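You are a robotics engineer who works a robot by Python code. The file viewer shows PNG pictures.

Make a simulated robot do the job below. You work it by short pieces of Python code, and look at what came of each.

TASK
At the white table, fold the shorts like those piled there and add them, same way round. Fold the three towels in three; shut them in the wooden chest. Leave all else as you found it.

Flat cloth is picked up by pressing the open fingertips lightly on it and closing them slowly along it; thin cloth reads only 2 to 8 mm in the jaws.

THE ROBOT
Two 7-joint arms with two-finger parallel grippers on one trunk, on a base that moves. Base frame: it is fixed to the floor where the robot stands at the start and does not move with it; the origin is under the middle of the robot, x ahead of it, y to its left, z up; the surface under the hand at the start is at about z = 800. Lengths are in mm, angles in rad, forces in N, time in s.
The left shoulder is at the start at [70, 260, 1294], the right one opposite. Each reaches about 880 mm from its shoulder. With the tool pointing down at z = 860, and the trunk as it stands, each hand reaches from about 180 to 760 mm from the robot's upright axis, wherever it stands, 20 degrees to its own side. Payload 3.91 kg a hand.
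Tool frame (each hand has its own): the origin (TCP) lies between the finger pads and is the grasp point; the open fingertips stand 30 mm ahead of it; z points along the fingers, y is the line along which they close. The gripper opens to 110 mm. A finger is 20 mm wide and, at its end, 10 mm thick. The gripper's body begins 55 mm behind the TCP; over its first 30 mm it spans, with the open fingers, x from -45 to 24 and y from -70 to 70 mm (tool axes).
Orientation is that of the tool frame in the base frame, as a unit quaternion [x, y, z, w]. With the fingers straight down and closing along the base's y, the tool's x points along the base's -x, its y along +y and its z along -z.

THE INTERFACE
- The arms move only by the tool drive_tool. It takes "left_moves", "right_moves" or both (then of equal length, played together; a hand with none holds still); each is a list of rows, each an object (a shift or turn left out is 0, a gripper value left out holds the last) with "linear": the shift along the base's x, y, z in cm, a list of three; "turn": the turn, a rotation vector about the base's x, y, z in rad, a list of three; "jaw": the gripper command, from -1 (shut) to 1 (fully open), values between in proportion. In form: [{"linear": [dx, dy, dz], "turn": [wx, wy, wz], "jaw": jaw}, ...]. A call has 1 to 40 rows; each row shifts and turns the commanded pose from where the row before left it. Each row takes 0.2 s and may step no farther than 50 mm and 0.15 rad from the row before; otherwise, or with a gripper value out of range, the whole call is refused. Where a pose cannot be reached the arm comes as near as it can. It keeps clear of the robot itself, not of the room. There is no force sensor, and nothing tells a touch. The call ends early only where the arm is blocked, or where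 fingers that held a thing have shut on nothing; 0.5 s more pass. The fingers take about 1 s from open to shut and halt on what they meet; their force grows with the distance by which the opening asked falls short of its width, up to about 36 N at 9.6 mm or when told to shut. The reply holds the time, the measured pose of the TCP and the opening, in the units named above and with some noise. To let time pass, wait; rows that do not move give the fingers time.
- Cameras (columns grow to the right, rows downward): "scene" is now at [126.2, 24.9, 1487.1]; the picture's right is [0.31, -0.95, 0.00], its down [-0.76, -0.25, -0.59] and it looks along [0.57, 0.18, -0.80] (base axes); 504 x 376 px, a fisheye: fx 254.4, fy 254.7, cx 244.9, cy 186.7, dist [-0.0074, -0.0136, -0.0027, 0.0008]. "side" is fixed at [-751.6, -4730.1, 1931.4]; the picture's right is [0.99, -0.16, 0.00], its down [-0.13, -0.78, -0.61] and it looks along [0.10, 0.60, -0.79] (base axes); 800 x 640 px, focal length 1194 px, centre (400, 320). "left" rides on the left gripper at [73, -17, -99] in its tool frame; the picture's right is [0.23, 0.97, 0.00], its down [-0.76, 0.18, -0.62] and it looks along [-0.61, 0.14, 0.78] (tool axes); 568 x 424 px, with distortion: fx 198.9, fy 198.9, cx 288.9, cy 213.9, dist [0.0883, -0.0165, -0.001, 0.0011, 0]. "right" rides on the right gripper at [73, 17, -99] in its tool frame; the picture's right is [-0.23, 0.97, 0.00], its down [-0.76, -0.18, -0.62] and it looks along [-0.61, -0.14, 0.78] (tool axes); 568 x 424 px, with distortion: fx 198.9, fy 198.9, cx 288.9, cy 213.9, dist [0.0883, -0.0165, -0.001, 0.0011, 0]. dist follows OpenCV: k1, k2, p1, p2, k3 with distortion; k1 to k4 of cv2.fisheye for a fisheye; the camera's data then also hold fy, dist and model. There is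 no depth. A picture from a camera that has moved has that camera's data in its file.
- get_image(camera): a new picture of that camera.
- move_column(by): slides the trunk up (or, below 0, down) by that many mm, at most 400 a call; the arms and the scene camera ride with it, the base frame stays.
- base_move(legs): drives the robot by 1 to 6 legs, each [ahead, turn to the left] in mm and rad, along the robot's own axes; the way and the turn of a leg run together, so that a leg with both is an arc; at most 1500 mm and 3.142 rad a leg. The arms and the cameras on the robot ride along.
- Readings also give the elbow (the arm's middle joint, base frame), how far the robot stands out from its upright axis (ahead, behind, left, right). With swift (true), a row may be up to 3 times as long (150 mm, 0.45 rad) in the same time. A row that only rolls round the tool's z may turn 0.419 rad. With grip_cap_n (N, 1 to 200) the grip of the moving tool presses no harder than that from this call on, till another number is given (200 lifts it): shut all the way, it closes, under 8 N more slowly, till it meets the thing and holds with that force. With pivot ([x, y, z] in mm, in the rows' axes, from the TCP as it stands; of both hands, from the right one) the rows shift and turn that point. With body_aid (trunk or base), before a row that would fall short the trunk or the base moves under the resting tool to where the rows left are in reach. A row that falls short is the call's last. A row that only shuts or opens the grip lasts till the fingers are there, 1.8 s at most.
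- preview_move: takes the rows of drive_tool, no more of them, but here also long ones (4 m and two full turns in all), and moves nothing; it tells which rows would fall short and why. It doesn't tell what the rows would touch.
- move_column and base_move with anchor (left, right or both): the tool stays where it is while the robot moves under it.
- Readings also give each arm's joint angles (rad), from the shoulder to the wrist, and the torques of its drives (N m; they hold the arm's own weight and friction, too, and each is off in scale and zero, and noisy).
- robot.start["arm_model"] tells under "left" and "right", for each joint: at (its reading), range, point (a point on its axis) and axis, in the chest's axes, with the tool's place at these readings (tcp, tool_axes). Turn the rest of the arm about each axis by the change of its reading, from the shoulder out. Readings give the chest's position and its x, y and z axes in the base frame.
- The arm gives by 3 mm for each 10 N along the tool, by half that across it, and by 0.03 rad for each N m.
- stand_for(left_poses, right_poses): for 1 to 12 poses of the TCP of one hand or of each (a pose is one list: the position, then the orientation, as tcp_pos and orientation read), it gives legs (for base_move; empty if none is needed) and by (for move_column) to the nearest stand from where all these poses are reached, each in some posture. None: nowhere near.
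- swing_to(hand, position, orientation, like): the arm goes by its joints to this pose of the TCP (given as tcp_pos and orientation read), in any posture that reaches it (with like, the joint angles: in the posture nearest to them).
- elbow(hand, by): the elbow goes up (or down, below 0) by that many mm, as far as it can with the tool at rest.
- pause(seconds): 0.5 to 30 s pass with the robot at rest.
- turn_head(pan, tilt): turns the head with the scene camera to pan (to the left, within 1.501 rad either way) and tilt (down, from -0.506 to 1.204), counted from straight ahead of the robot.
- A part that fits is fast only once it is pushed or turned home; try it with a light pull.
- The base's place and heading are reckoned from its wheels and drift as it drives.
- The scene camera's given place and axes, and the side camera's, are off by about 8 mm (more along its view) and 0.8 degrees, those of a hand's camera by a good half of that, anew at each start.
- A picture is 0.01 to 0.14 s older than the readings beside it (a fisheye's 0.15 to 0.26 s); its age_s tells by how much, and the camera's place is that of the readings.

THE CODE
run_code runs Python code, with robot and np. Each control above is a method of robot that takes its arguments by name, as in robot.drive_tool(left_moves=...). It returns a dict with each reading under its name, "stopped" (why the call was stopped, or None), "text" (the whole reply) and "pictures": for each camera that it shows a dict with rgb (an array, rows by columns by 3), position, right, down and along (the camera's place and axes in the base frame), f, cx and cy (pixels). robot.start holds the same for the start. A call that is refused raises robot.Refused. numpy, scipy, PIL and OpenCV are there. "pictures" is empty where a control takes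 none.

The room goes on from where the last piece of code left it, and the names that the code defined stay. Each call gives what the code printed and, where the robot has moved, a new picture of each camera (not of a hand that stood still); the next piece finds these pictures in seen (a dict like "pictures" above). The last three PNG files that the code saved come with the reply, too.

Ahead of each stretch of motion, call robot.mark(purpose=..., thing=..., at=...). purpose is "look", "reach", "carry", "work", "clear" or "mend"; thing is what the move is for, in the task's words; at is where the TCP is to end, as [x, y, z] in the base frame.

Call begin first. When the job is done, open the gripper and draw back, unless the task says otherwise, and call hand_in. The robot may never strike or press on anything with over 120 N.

Request:
begin()

```text
The code runs in /workdir/runs/start0.
t: 0.0
left_tcp_pos: [511.4, 330.4, 1055.0]
left_orientation: [0.0, 1.0, 0.0, 0.0]
left_opening: 109.9
left_joint angles: [1.92, 0.747, -2.047, 1.843, -1.278, 0.183, 2.634]
left_joint torques: [19.06, -2.83, 8.54, -1.83, -0.08, 0.17, 0.09]
left_elbow: [353.0, 497.0, 1382.0]
right_tcp_pos: [511.8, -128.0, 1225.1]
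right_orientation: [0.0, 1.0, 0.0, 0.0]
right_opening: 109.9
right_joint angles: [2.231, 0.265, -1.948, 1.71, -1.297, 0.602, 2.978]
right_joint torques: [17.24, -1.84, 7.98, -5.9, -0.25, 0.19, -0.23]
right_elbow: [371.0, -331.0, 1513.0]
trunk travel left (down, up): [-804.0, 136.0]
robot x, y, heading: [1.7, -0.9, 0.001]
stands out: [560.0, 280.0, 580.0, 400.0]
chest position: [0.3, 0.2, 1293.5]
chest axes: [[1.0, 0.0, -0.0002], [0.0, 1.0, -0.0001], [0.0002, 0.0001, 1.0]]
head pan, tilt: [0.314, 0.934]
at 0 s; pictures: scene, right, left, side
```

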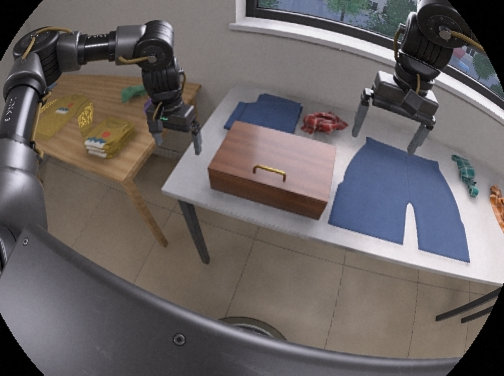

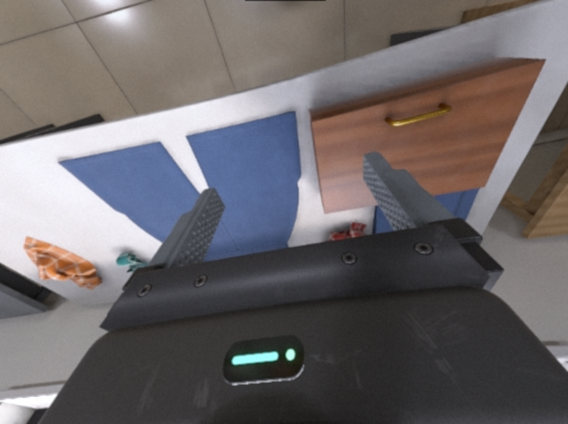

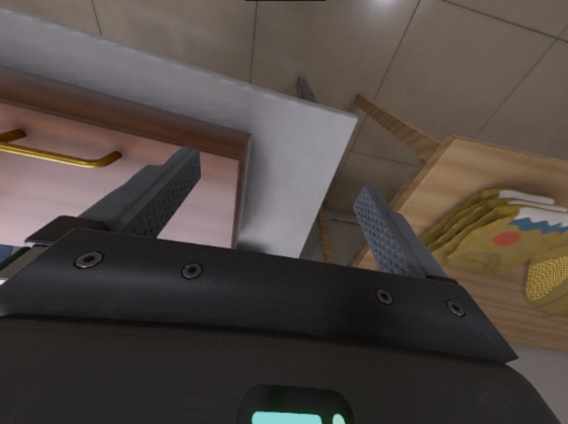

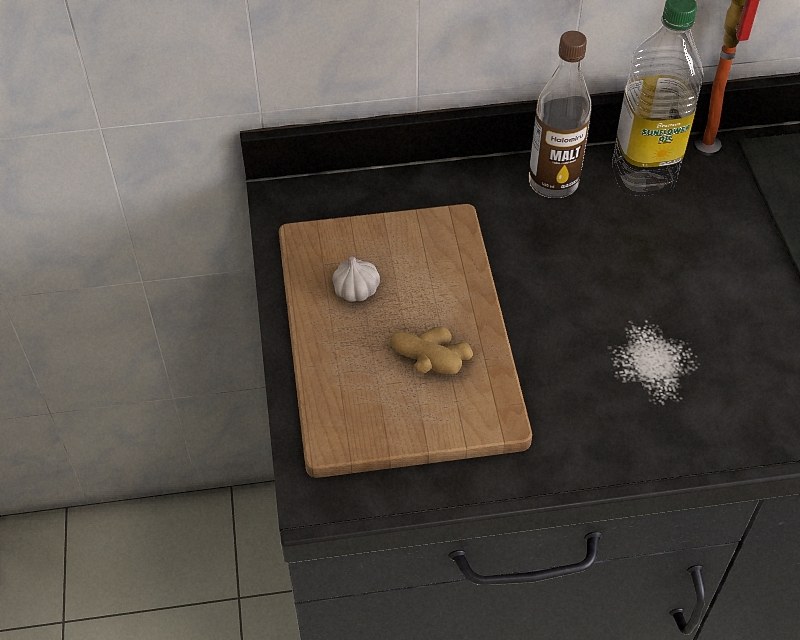

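```python
import numpy as np, cv2, os
from PIL import Image
print(robot.start.keys())
for k,v in robot.start.items():
    if k not in('pictures','text'): print(k,v)
for k,p in robot.start['pictures'].items():
    print(k,{a:b for a,b in p.items() if a!='rgb'})
def up(img,name,s=3,box=None):
    if box is not None:
        img=img[box[1]:box[3],box[0]:box[2]]
    Image.fromarray(np.asarray(img).astype(np.uint8)).resize((int(img.shape[1]*s),int(img.shape[0]*s)),Image.LANCZOS).save(name)
up(robot.start['pictures']['scene']['rgb'],'a.png',3)
print([m for m in dir(robot) if not m.startswith('_')])
```

```text
dict_keys(['stopped', 'text', 't', 'left_tcp_pos', 'left_orientation', 'left_opening', 'left_joint angles', 'left_joint torques', 'left_elbow', 'right_tcp_pos', 'right_orientation', 'right_opening', 'right_joint angles', 'right_joint torques', 'right_elbow', 'trunk travel left (down, up)', 'robot x, y, heading', 'stands out', 'chest position', 'chest axes', 'head pan, tilt', 'pictures', 'arm_model'])
stopped None
t 0.0
left_tcp_pos [511.4, 330.4, 1055.0]
left_orientation [0.0, 1.0, 0.0, 0.0]
left_opening 109.9
left_joint angles [1.92, 0.747, -2.047, 1.843, -1.278, 0.183, 2.634]
left_joint torques [19.06, -2.83, 8.54, -1.83, -0.08, 0.17, 0.09]
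left_elbow [353.0, 497.0, 1382.0]
right_tcp_pos [511.8, -128.0, 1225.1]
right_orientation [0.0, 1.0, 0.0, 0.0]
right_opening 109.9
right_joint angles [2.231, 0.265, -1.948, 1.71, -1.297, 0.602, 2.978]
right_joint torques [17.24, -1.84, 7.98, -5.9, -0.25, 0.19, -0.23]
right_elbow [371.0, -331.0, 1513.0]
trunk travel left (down, up) [-804.0, 136.0]
robot x, y, heading [1.7, -0.9, 0.001]
stands out [560.0, 280.0, 580.0, 400.0]
chest position [0.3, 0.2, 1293.5]
chest axes [[1.0, 0.0, -0.0002], [0.0, 1.0, -0.0001], [0.0002, 0.0001, 1.0]]
head pan, tilt [0.314, 0.934]
arm_model {'left': {'at': [1.92021, 0.7463, -2.04762, 1.84342, -1.27741, 0.18256, 2.63388], 'range': [[-1.15192, 2.96706], [-0.40143, 2.56563], [-2.56563, 2.56563], [0.03491, 2.51327], [-1.46608, 1.46608], [-2.00713, 2.00713], [-3.00197, 3.00197]], 'point': [[69.7, 187.6, 0.1], [69.7, 260.0, 0.1], [148.0, 337.1, 28.7], [353.2, 496.7, 88.4], [498.5, 323.3, 28.1], [510.9, 330.1, -48.1], [510.9, 330.1, -103.1]], 'axis': [[0.0, -1.0, -0.0001], [-0.3426, -0.0001, 0.9395], [-0.6898, -0.6789, -0.2516], [0.0117, 0.3371, -0.9414], [-0.8592, -0.4782, -0.1818], [-0.4862, 0.8738, -0.0003], [-0.0004, 0.0001, 1.0]], 'slides': [False, False, False, False, False, False, False], 'tcp': [510.9, 330.1, -238.1], 'tool_axes': [[-1.0, 0.0, -0.0004], [0.0, 1.0, -0.0001], [0.0004, -0.0001, -1.0]]}, 'right': {'at': [2.23105, 0.26477, -1.94831, 1.70955, -1.29748, 0.60284, 2.97701], 'range': [[-1.15192, 2.96706], [-0.40143, 2.56563], [-2.56563, 2.56563], [0.03491, 2.51327], [-1.46608, 1.46608], [-2.00713, 2.00713], [-3.00197, 3.00197]], 'point': [[69.7, -188.0, 0.1], [69.7, -260.3, 0.1], [156.3, -290.0, 67.3], [371.1, -331.6, 219.7], [468.0, -121.2, 185.7], [511.3, -128.3, 121.8], [511.3, -128.3, 66.8]], 'axis': [[0.0, -1.0, -0.0001], [0.6135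, 0.0001, -0.7897], [0.7621, -0.2618, 0.5921], [-0.4941, 0.3557, 0.7933], [0.8127, -0.1352, 0.5668], [0.1639, 0.9865, 0.0002], [-0.0002, 0.0002, -1.0]], 'slides': [False, False, False, False, False, False, False], 'tcp': [511.3, -128.3, -68.2], 'tool_axes': [[-1.0, 0.0001, 0.0002], [0.0001, 1.0, 0.0002], [-0.0002, 0.0002, -1.0]]}}
scene {'position': array([ 126.2,   24.9, 1487.1]), 'right': array([ 3.094e-01, -9.509e-01,  1.000e-04]), 'down': array([-0.7645, -0.2488, -0.5947]), 'along': array([ 0.5655,  0.1839, -0.804 ]), 'f': 254.4, 'cx': 244.9, 'cy': 186.7, 'fy': 254.7, 'dist': array([-0.0074, -0.0136, -0.0027,  0.0008]), 'model': 'fisheye', 'age_s': 0.209}
right {'position': array([ 439.2, -111.1, 1324.1]), 'right': array([ 2.269e-01,  9.739e-01, -5.000e-04]), 'down': array([ 0.7612, -0.177 ,  0.6238]), 'along': array([ 0.6075, -0.1419, -0.7816]), 'f': 198.9, 'cx': 288.9, 'cy': 213.9, 'fy': 198.9, 'dist': array([ 0.0883, -0.0165, -0.001 ,  0.0011,  0.    ]), 'model': 'radial', 'age_s': 0.025}
left {'position': array([ 437.6,  312.6, 1154.3]), 'right': array([-0.2278,  0.9737, -0.0012]), 'down': array([0.7606, 0.1787, 0.6242]), 'along': array([ 0.6079,  0.1412, -0.7813]), 'f': 198.9, 'cx': 288.9, 'cy': 213.9, 'fy': 198.9, 'dist': array([ 0.0883, -0.0165, -0.001 ,  0.0011,  0.    ]), 'model': 'radial', 'age_s': 0.015}
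side {'position': array([ -751.6, -4730.1,  1931.4]), 'right': array([ 0.9871, -0.1601,  0.    ]), 'down': array([-0.127 , -0.7827, -0.6094]), 'along': array([ 0.0976,  0.6015, -0.7929]), 'f': 1194.3, 'cx': 400.0, 'cy': 320.0, 'age_s': 0.038}
['Refused', 'start']
at 0 s; pictures: a.png
```

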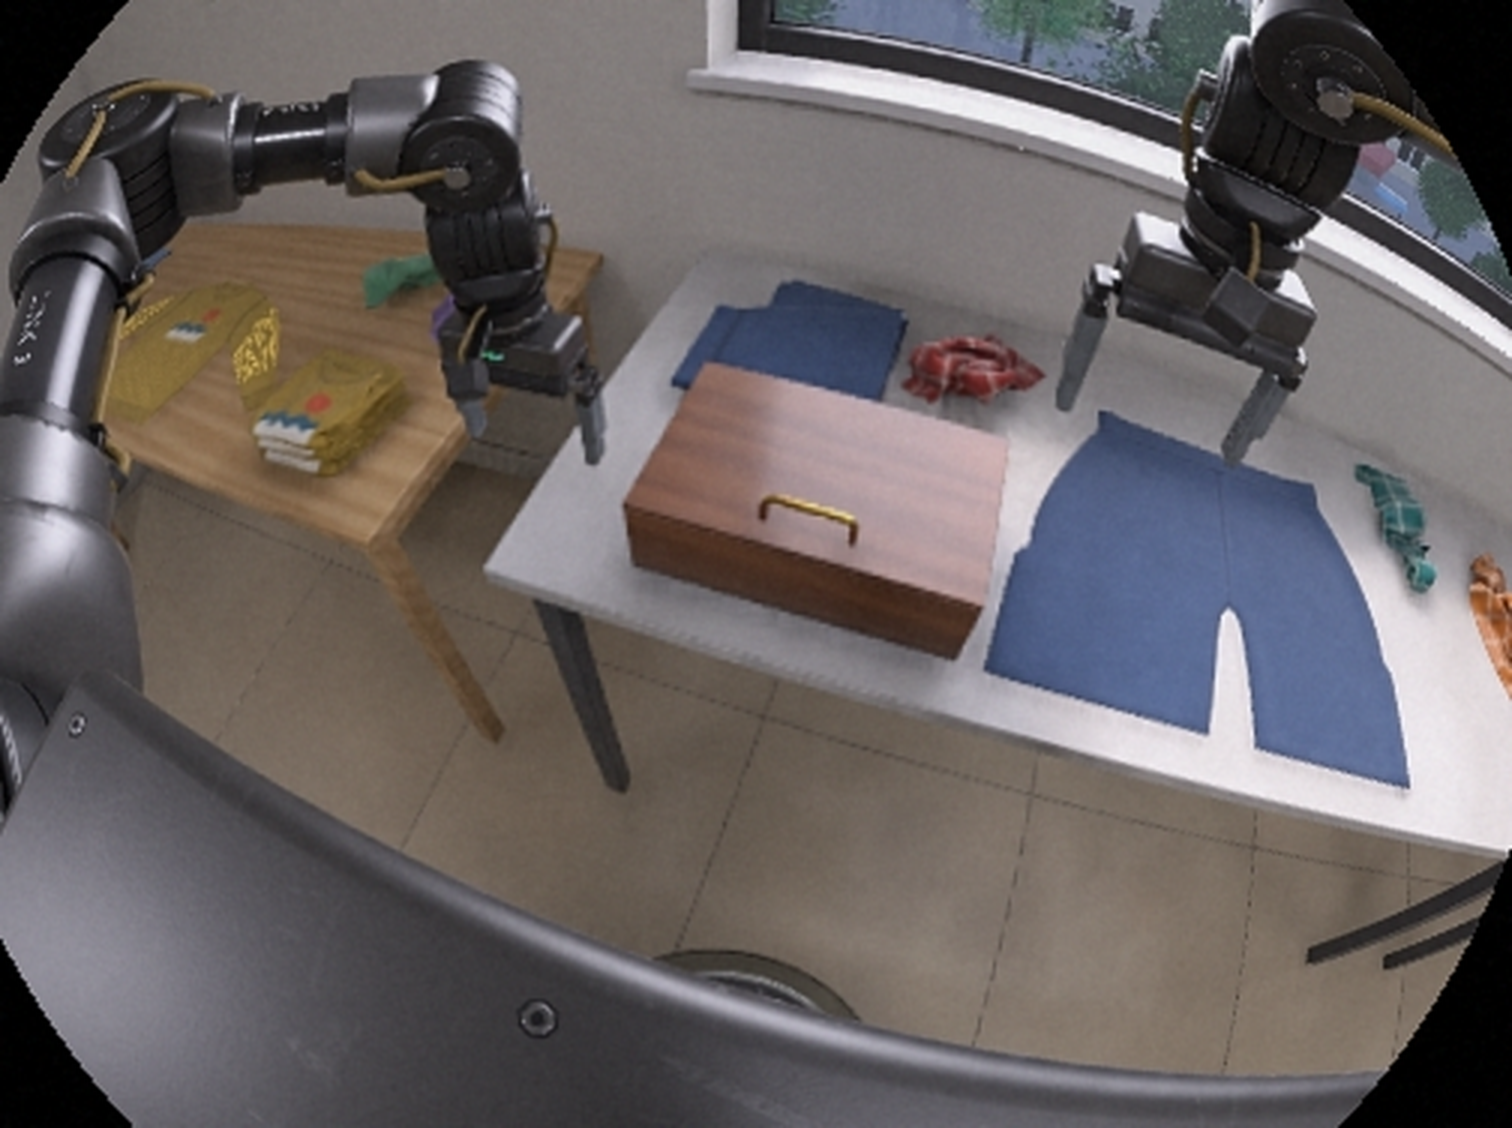

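```python
from scipy.spatial.transform import Rotation as Rot
from PIL import ImageDraw
def camR(p): 
    M=np.array([p['right'],p['down'],p['along']],float)
    u,s,vt=np.linalg.svd(M); return u@vt
def proj(p,P):
    P=np.asarray(P,float); sh=P.shape[:-1]; P=P.reshape(-1,3)
    c=(P-p['position'])@camR(p).T
    d=p.get('dist'); fx=p['f']; fy=p.get('fy',fx)
    if p.get('model')=='fisheye':
        r=np.hypot(c[:,0],c[:,1]); th=np.arctan2(r,c[:,2])
        td=th*(1+d[0]*th**2+d[1]*th**4+d[2]*th**6+d[3]*th**8)
        x=c[:,0]/np.maximum(r,1e-9)*td; y=c[:,1]/np.maximum(r,1e-9)*td
        bad=th>1.5
    else:
        z=np.where(c[:,2]>1,c[:,2],1)
        x=c[:,0]/z; y=c[:,1]/z; r2=x*x+y*y; bad=(c[:,2]<=1)|(r2>4.5)
        if d is not None:
            k=1+d[0]*r2+d[1]*r2**2+d[4]*r2**3
            x,y=x*k+2*d[2]*x*y+d[3]*(r2+2*x*x), y*k+d[2]*(r2+2*y*y)+2*d[3]*x*y
    uv=np.stack([fx*x+p['cx'],fy*y+p['cy']],1); uv[bad]=-1000
    return uv.reshape(sh+(2,))
def ray(p,uv):
    uv=np.asarray(uv,float).reshape(-1,1,2)
    K=np.array([[p['f'],0,p['cx']],[0,p.get('fy',p['f']),p['cy']],[0,0,1]])
    if p.get('model')=='fisheye':
        n=cv2.fisheye.undistortPoints(uv,K,np.array(p['dist'],float)).reshape(-1,2)
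    else:
        n=cv2.undistortPointsIter(uv,K,np.array(p.get('dist',np.zeros(5)),float),None,None,(3,100,1e-9)).reshape(-1,2)
    d=np.c_[n,np.ones(len(n))]@camR(p)
    return d/np.linalg.norm(d,axis=1,keepdims=True)
def onz(p,uv,z=800):
    d=ray(p,uv); t=(z-p['position'][2])/d[:,2]
    return p['position']+d*t[:,None]
def tri(obs):
    A=np.zeros((3,3));b=np.zeros(3);L=[]
    for p,uv in obs:
        d=ray(p,uv)[0]; M=np.eye(3)-np.outer(d,d); A+=M; b+=M@p['position']; L.append((M,p['position']))
    X=np.linalg.solve(A,b)
    return X,[round(float(np.linalg.norm(M@(X-o))),1) for M,o in L]
def ortho(p,name,xr=(300,1150),yr=(-1000,550),z=800,s=1.0,grid=100,gain=1,marks=None):
    xs=np.arange(xr[1],xr[0],-1/s); ys=np.arange(yr[1],yr[0],-1/s)
    X,Y=np.meshgrid(xs,ys,indexing='ij')
    uv=proj(p,np.stack([X,Y,np.full_like(X,z)],-1)).astype(np.float32)
    im=cv2.remap(p['rgb'].astype(np.float32),uv[...,0],uv[...,1],cv2.INTER_CUBIC)
    raw=im.copy()
    im=Image.fromarray(np.clip(im*gain,0,255).astype(np.uint8)); d=ImageDraw.Draw(im,'RGBA')
    if grid:
        for x in range(int(np.ceil(xr[0]/grid))*grid,int(xr[1])+1,grid):
            v=(xr[1]-x)*s; d.line([(0,v),(im.width,v)],fill=(255,255,0,70)); d.text((2,v),str(x),fill=(255,0,0,255))
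        for y in range(int(np.ceil(yr[0]/grid))*grid,int(yr[1])+1,grid):
            u=(yr[1]-y)*s; d.line([(u,0),(u,im.height)],fill=(255,255,0,70)); d.text((u+2,2),str(y),fill=(255,0,0,255))
    if marks is not None:
        for m in marks:
            u=(yr[1]-m[1])*s; v=(xr[1]-m[0])*s
            d.ellipse([u-3,v-3,u+3,v+3],outline=(255,0,255,255))
    if name: im.save(name)
    return raw
def snap(cam,n=6):
    acc=[]
    for i in range(n):
        r=robot.get_image(camera=cam); p=r['pictures'][cam]; acc.append(p['rgb'].astype(np.float32))
    p=dict(p); p['rgb']=np.mean(acc,0); return p
S0=snap('scene',8); R0=snap('right',8); L0=snap('left',8)
ortho(S0,'a.png'); ortho(R0,'b.png')
up(S0['rgb'],'c.png',8,(205,80,365,160))
```

```text
at 0 s; pictures: a.png, b.png, c.png
```

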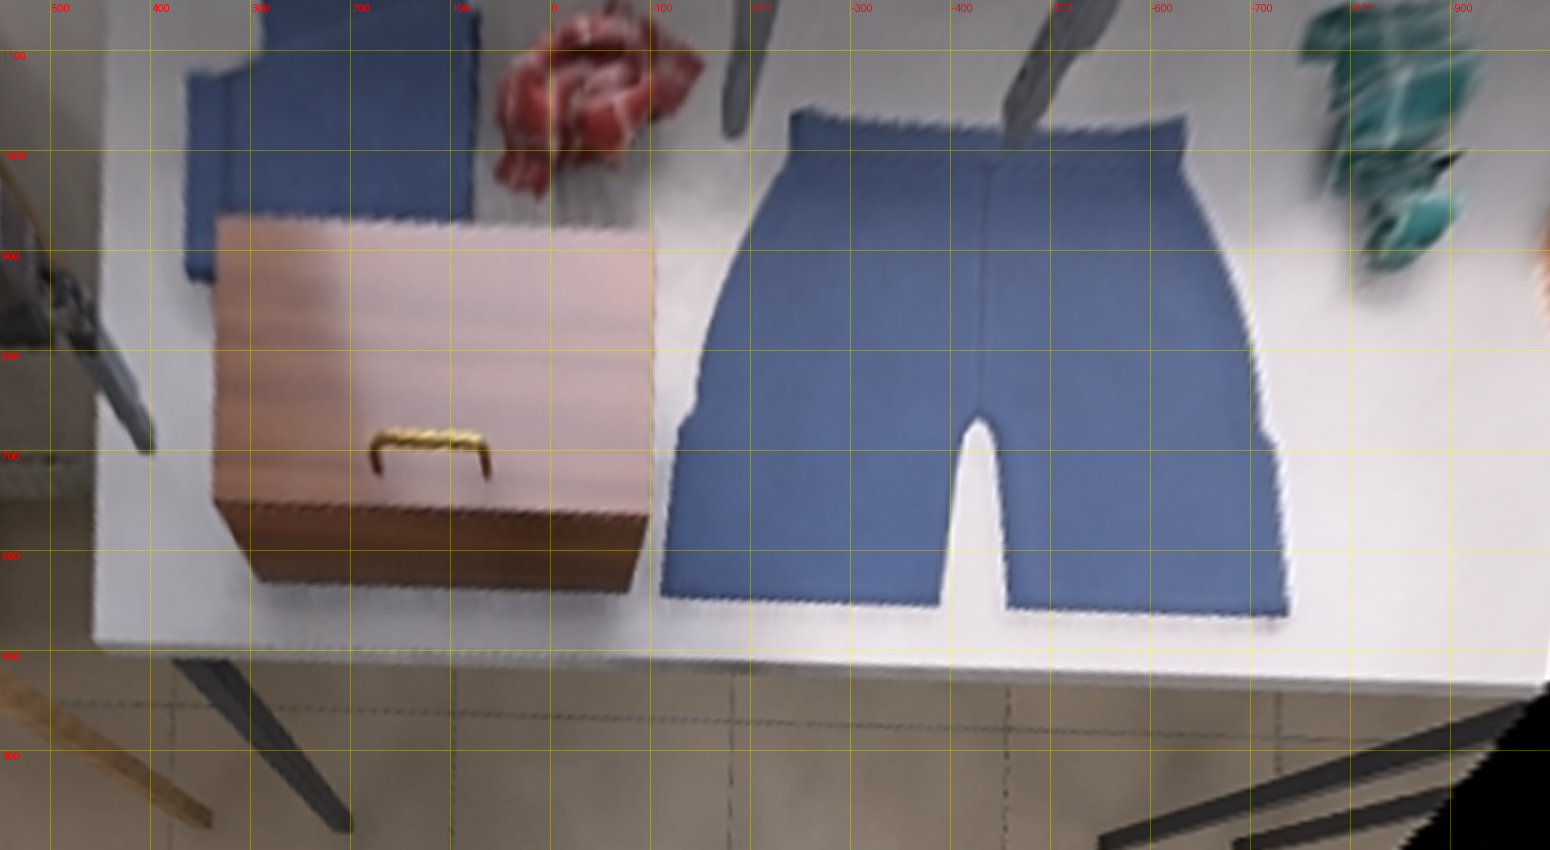

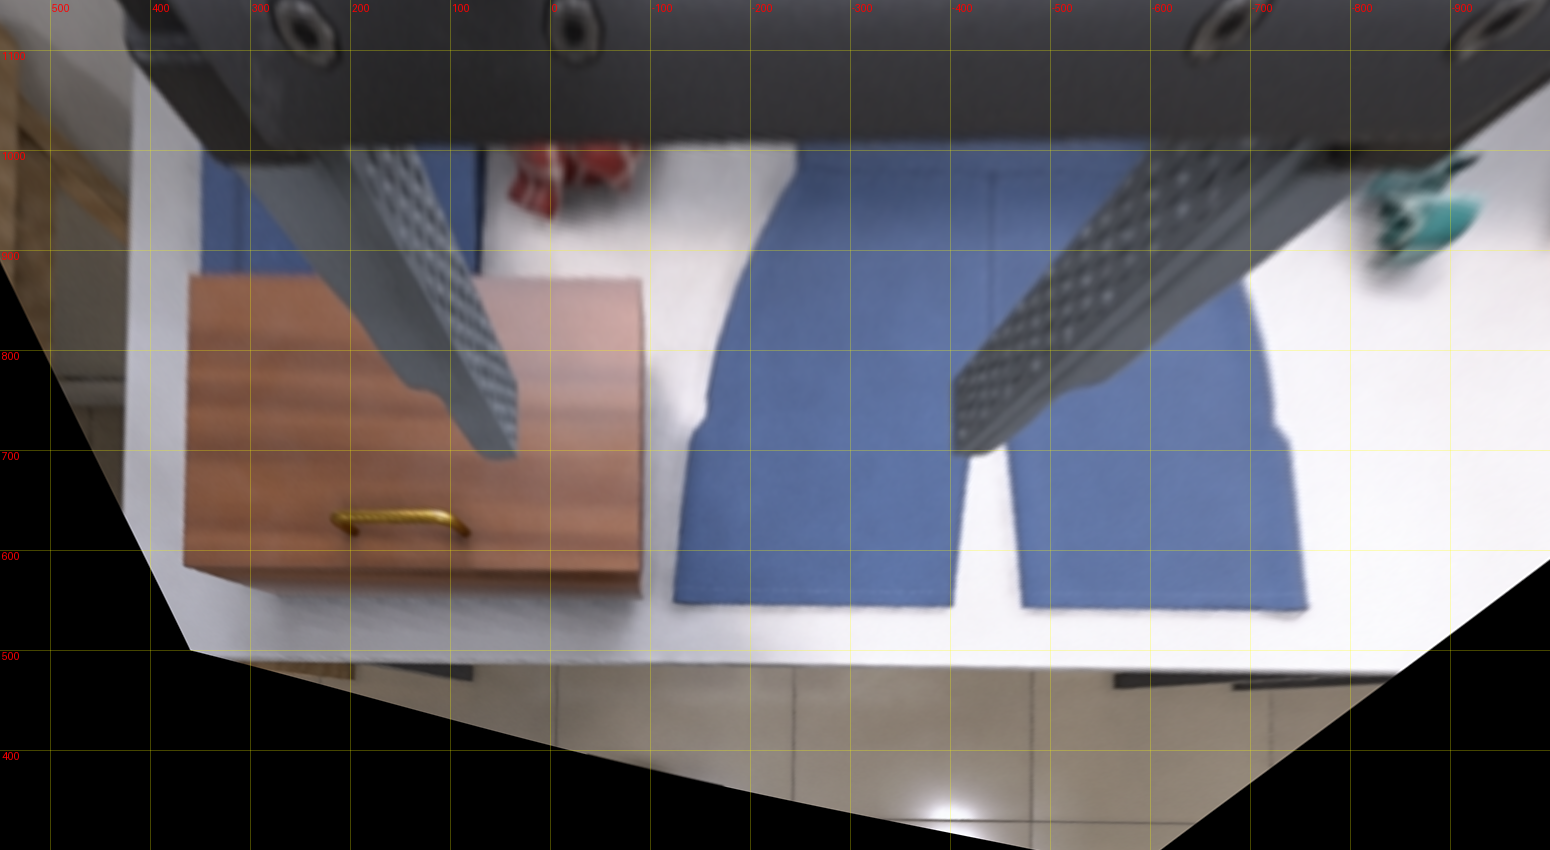

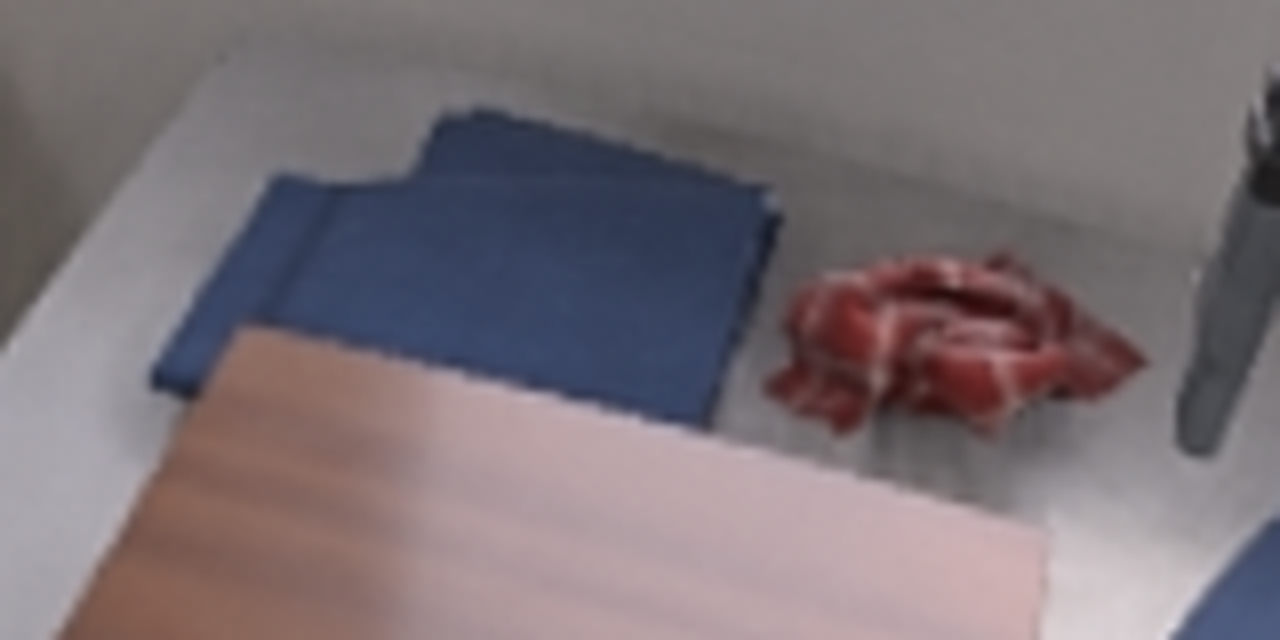

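```python
robot.mark(purpose='look',thing='the towels on the white table',at=[511.8,-128,1225])
r=robot.turn_head(pan=-0.6,tilt=0.75)
print(r['text'])
S1=snap('scene',8)
up(S1['rgb'],'a.png',3)
ortho(S1,'b.png',xr=(300,1400),yr=(-1900,500),s=0.7)
ortho(S0,'c.png',xr=(750,1350),yr=(-250,500),s=2,gain=1.8,grid=50)
```

```text
t: 1.6
left_tcp_pos: [511.4, 330.3, 1055.0]
left_orientation: [0.0, 1.0, 0.0, 0.0]
left_opening: 109.9
left_joint angles: [1.92, 0.747, -2.047, 1.843, -1.278, 0.183, 2.634]
left_joint torques: [19.44, -2.21, 7.55, -0.98, 0.03, 0.04, 0.13]
left_elbow: [353.0, 497.0, 1382.0]
right_tcp_pos: [511.8, -128.0, 1225.1]
right_orientation: [0.0, 1.0, 0.0, 0.0]
right_opening: 109.9
right_joint angles: [2.231, 0.265, -1.948, 1.71, -1.297, 0.602, 2.978]
right_joint torques: [17.56, -1.68, 7.91, -5.98, -0.18, 0.21, -0.27]
right_elbow: [371.0, -331.0, 1513.0]
trunk travel left (down, up): [-804.0, 136.0]
robot x, y, heading: [1.7, -0.9, 0.001]
stands out: [560.0, 280.0, 580.0, 400.0]
chest position: [0.3, 0.1, 1293.5]
chest axes: [[1.0, 0.0, -0.0002], [0.0, 1.0, -0.0001], [0.0002, 0.0001, 1.0]]
head pan, tilt: [-0.599, 0.75]
at 2 s; pictures: scene, side, a.png, b.png, c.png
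```

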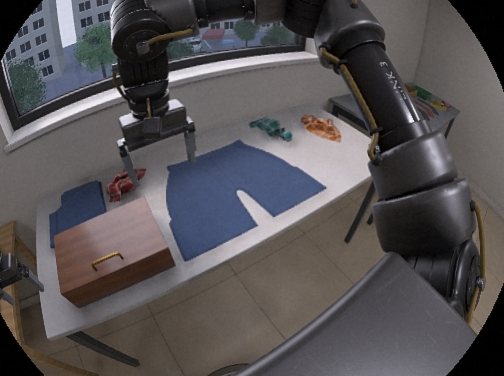

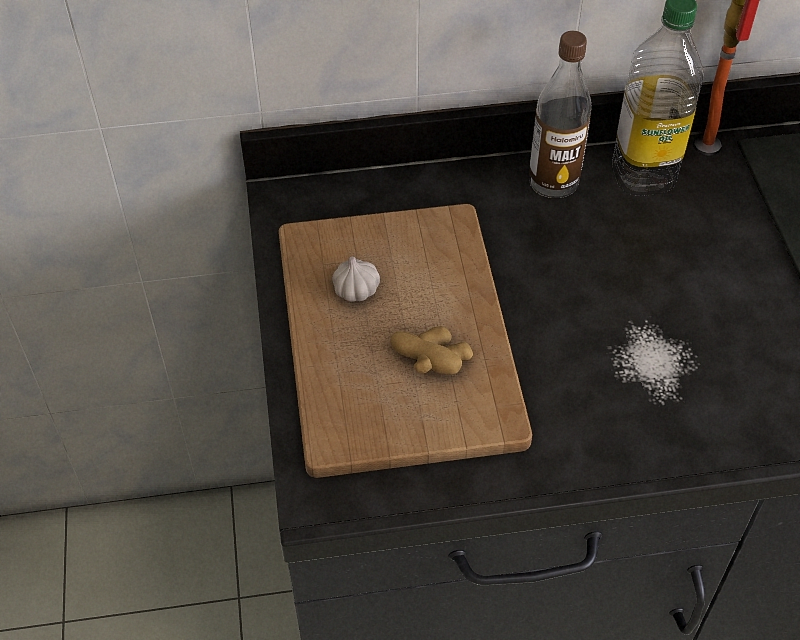

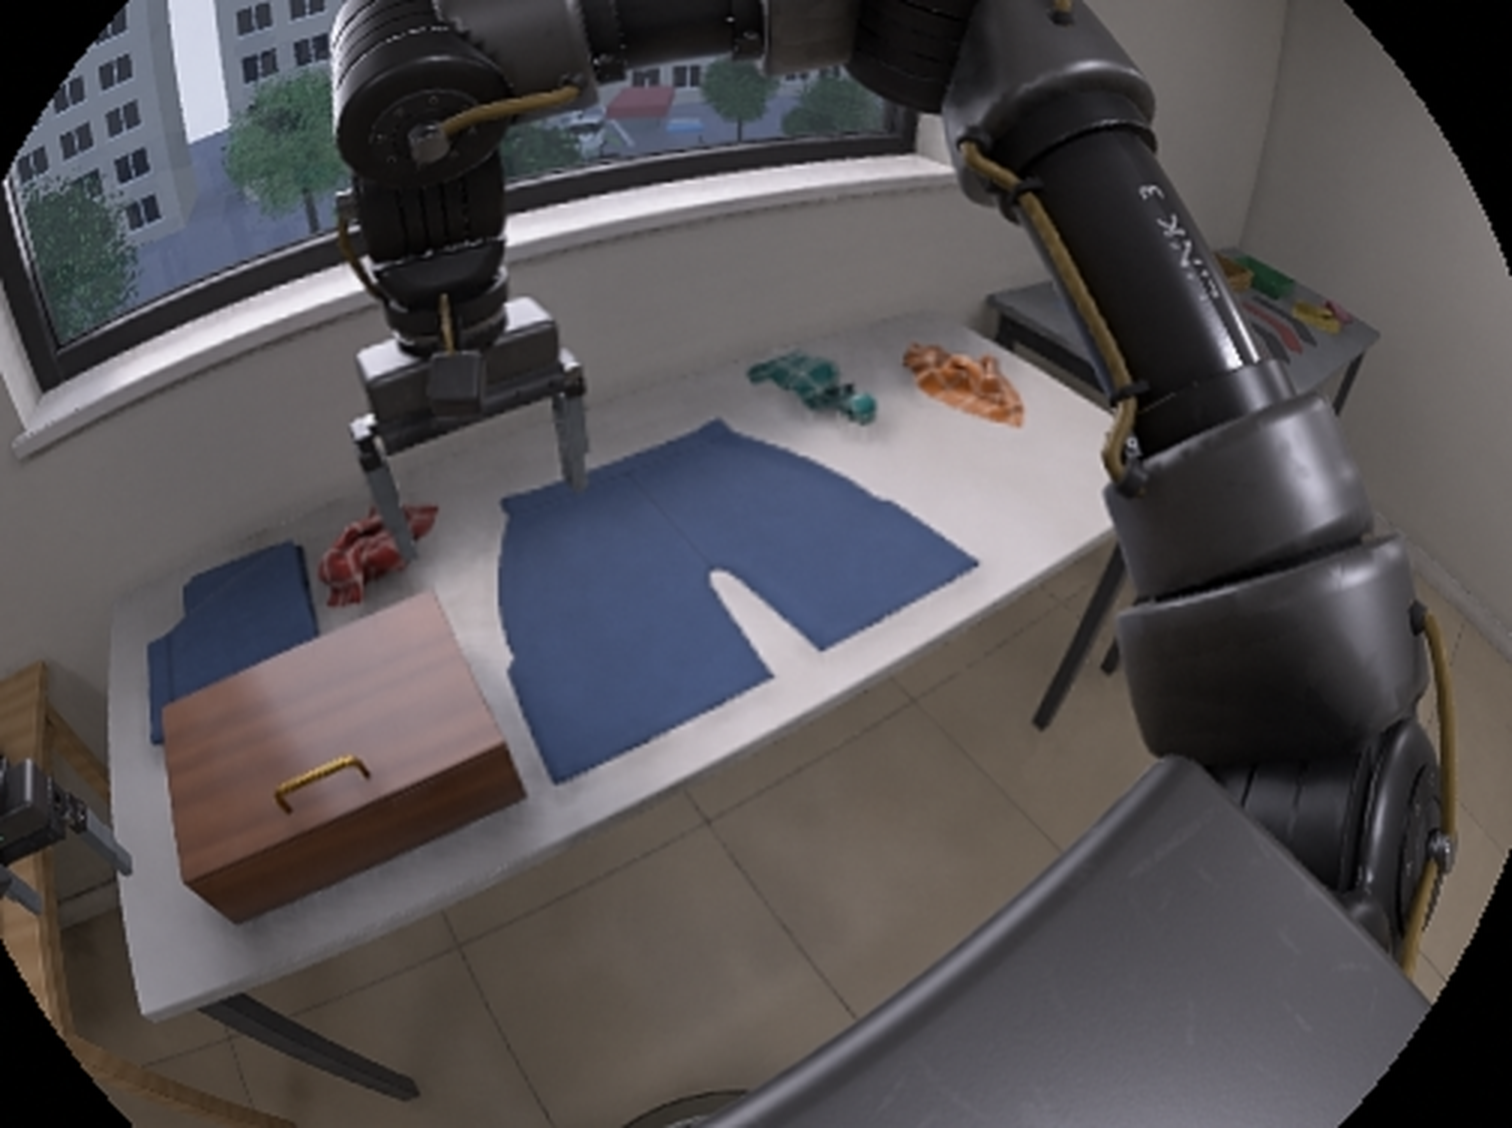

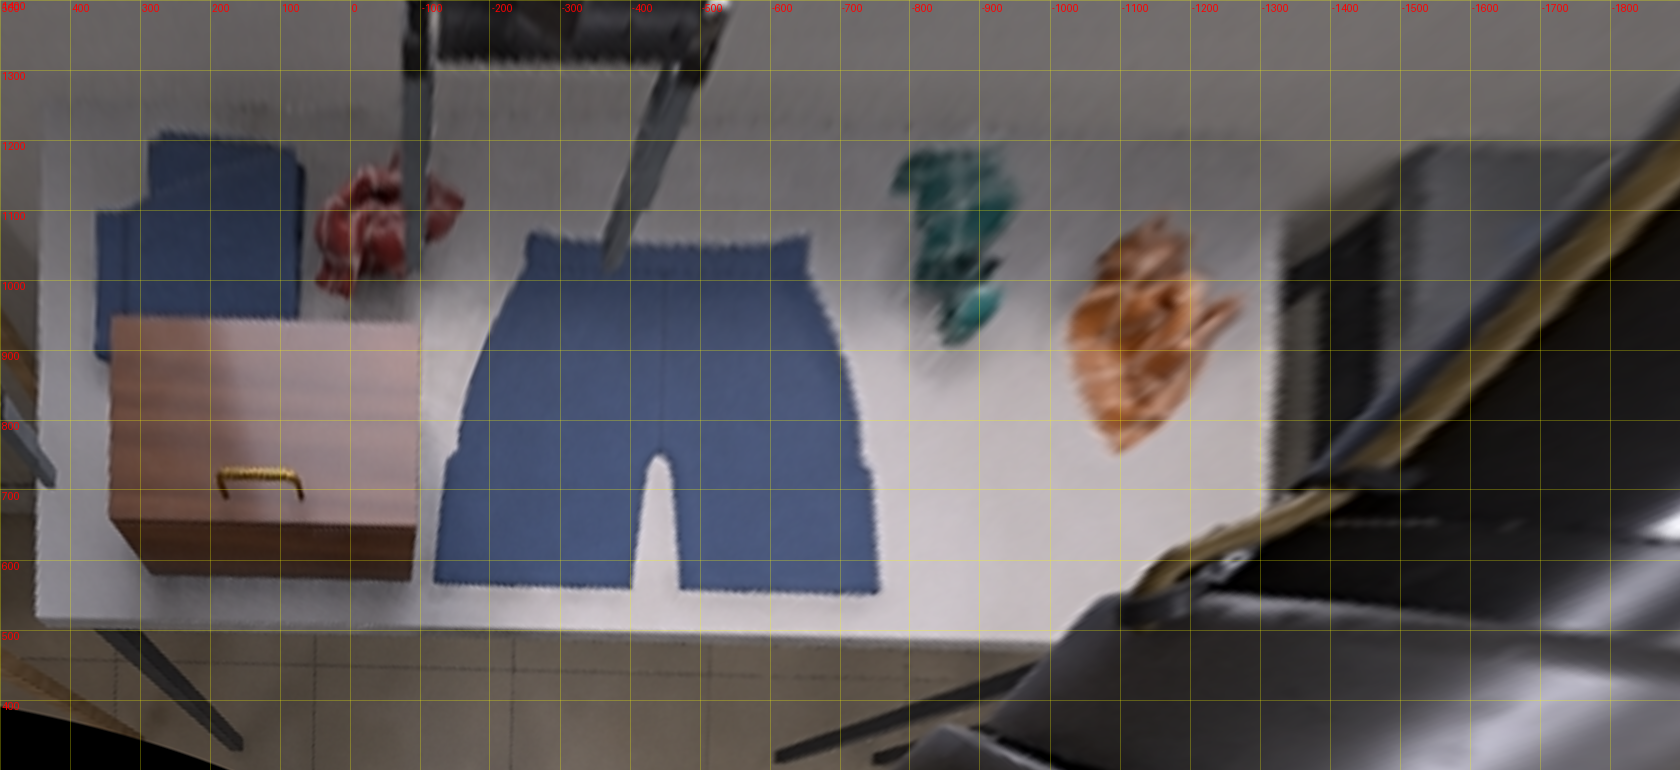

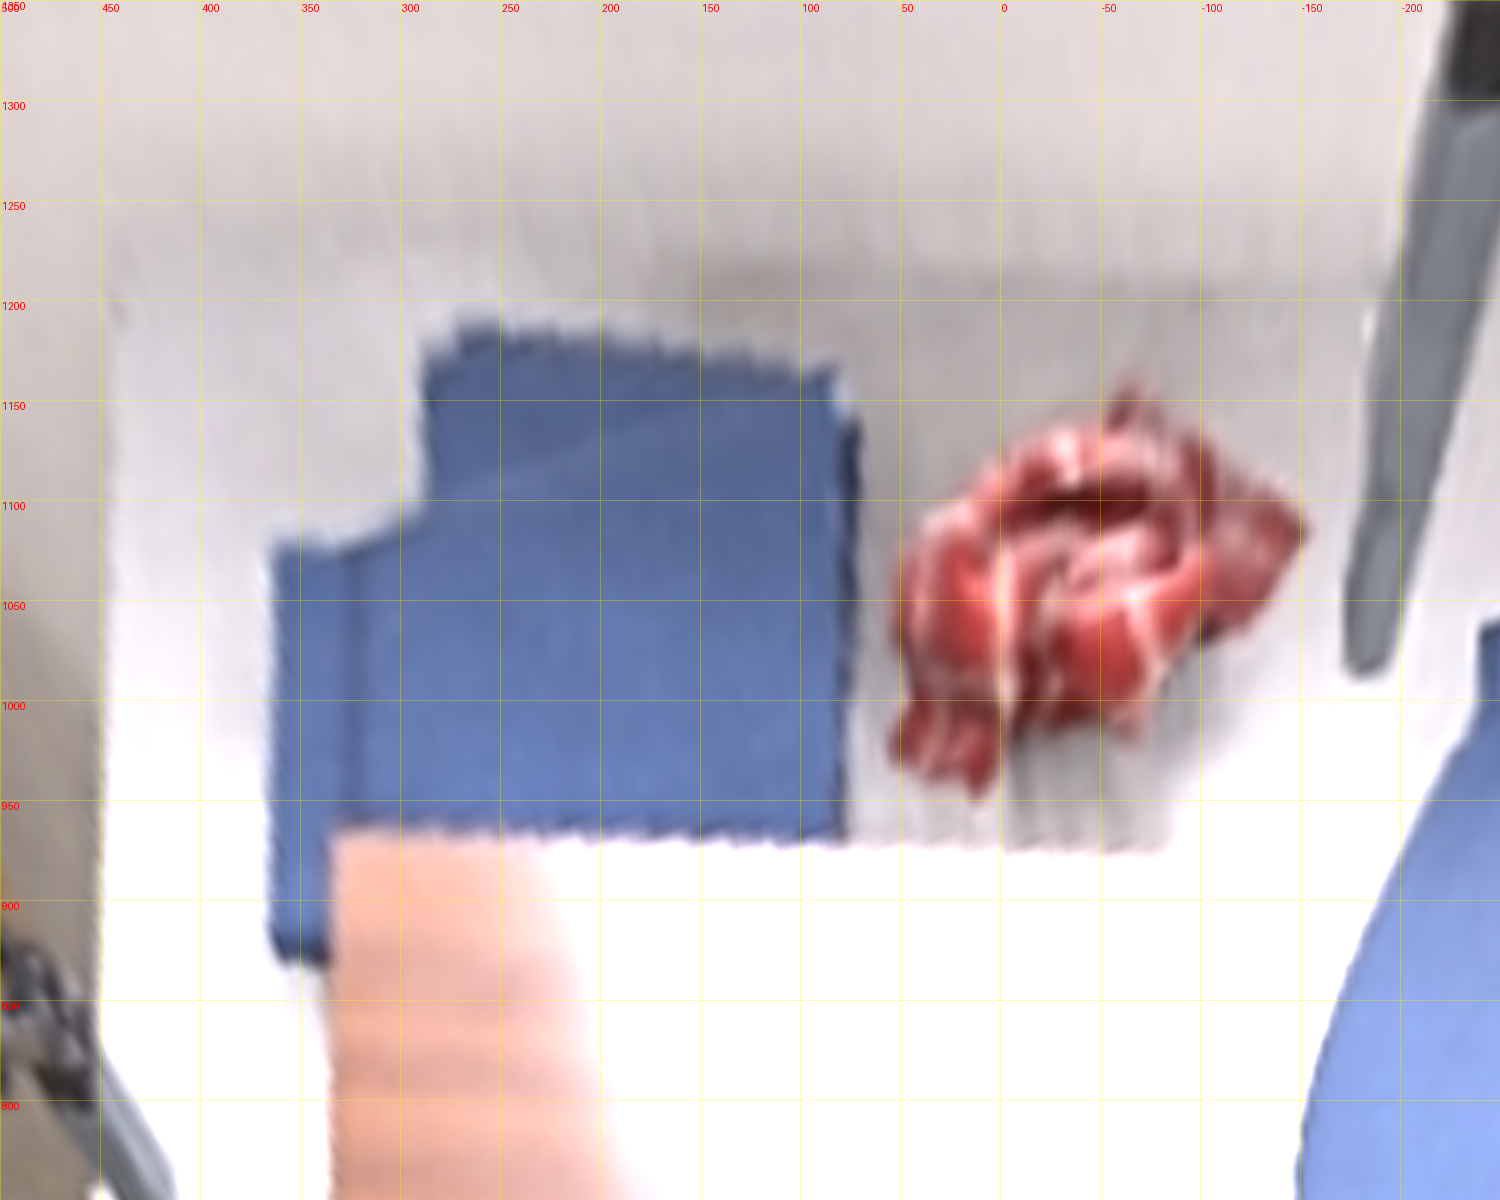

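```python
def crop(p,box,s,marks=None,gain=1,step=10):
    x0,y0,x1,y1=box
    M=np.array([[1/s,0,x0],[0,1/s,y0]],float)
    im=cv2.warpAffine(p['rgb'].astype(np.float32),M,(int((x1-x0)*s),int((y1-y0)*s)),flags=cv2.INTER_CUBIC|cv2.WARP_INVERSE_MAP)
    im=Image.fromarray(np.clip(im*gain,0,255).astype(np.uint8)); d=ImageDraw.Draw(im,'RGBA')
    if step:
        for x in range(int(np.ceil(x0/step))*step,int(x1),step):
            d.line([((x-x0)*s,0),((x-x0)*s,im.height)],fill=(255,255,0,45)); d.text(((x-x0)*s+2,0),str(x),fill=(255,0,0,255))
        for y in range(int(np.ceil(y0/step))*step,int(y1),step):
            d.line([(0,(y-y0)*s),(im.width,(y-y0)*s)],fill=(255,255,0,45)); d.text((0,(y-y0)*s+2),str(y),fill=(255,0,0,255))
    if marks is not None:
        for u,v in marks:
            a,b=(u-x0)*s,(v-y0)*s; d.ellipse([a-2,b-2,a+2,b+2],fill=(255,0,255,255))
    return im
def mont(ims,name,cols=2):
    w=max(i.width for i in ims);h=max(i.height for i in ims);rows=(len(ims)+cols-1)//cols
    M=Image.new('RGB',(w*cols,h*rows))
    for k,i in enumerate(ims): M.paste(i,((k%cols)*w,(k//cols)*h))
    M.save(name)
def tips(pos,q,op):
    R=Rot.from_quat(q); o=[]
    for sg in(1,-1):
        for a in(-10,10):
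            for b in(0,10): o.append([a,sg*(op/2+b),30])
    return np.array(pos)+R.apply(o)
st=robot.start
TL=tips(st['left_tcp_pos'],st['left_orientation'],110);TR=tips(st['right_tcp_pos'],st['right_orientation'],110)
mont([crop(S0,(140,105,220,165),9,proj(S0,TL)),crop(S0,(345,105,425,165),9,proj(S0,TR)),crop(S1,(120,140,200,200),9,proj(S1,TR)),crop(S1,(0,260,80,320),9,proj(S1,TL))],'a.png')
mont([crop(R0,(180,130,410,250),6,proj(R0,TR)),crop(L0,(165,130,395,250),6,proj(L0,TL))],'b.png',1)
ortho(L0,'c.png',xr=(400,900),yr=(0,600),s=2,grid=50)
print(ray(S0,[[250,318],[250,316]]), onz(S0,[[250,317]],200),onz(S0,[[250,317]],300), onz(S0,[[250,335]],1380))
```

```text
[[ 0.11953514  0.01857167 -0.99265626]
 [ 0.12703355  0.02098604 -0.99167639]] [[286.13271511  50.55870168 200.        ]] [[273.7068962   48.56517346 300.        ]] [[ 132.14033123   24.67769591 1380.        ]]
at 2 s; pictures: a.png, b.png, c.png
```

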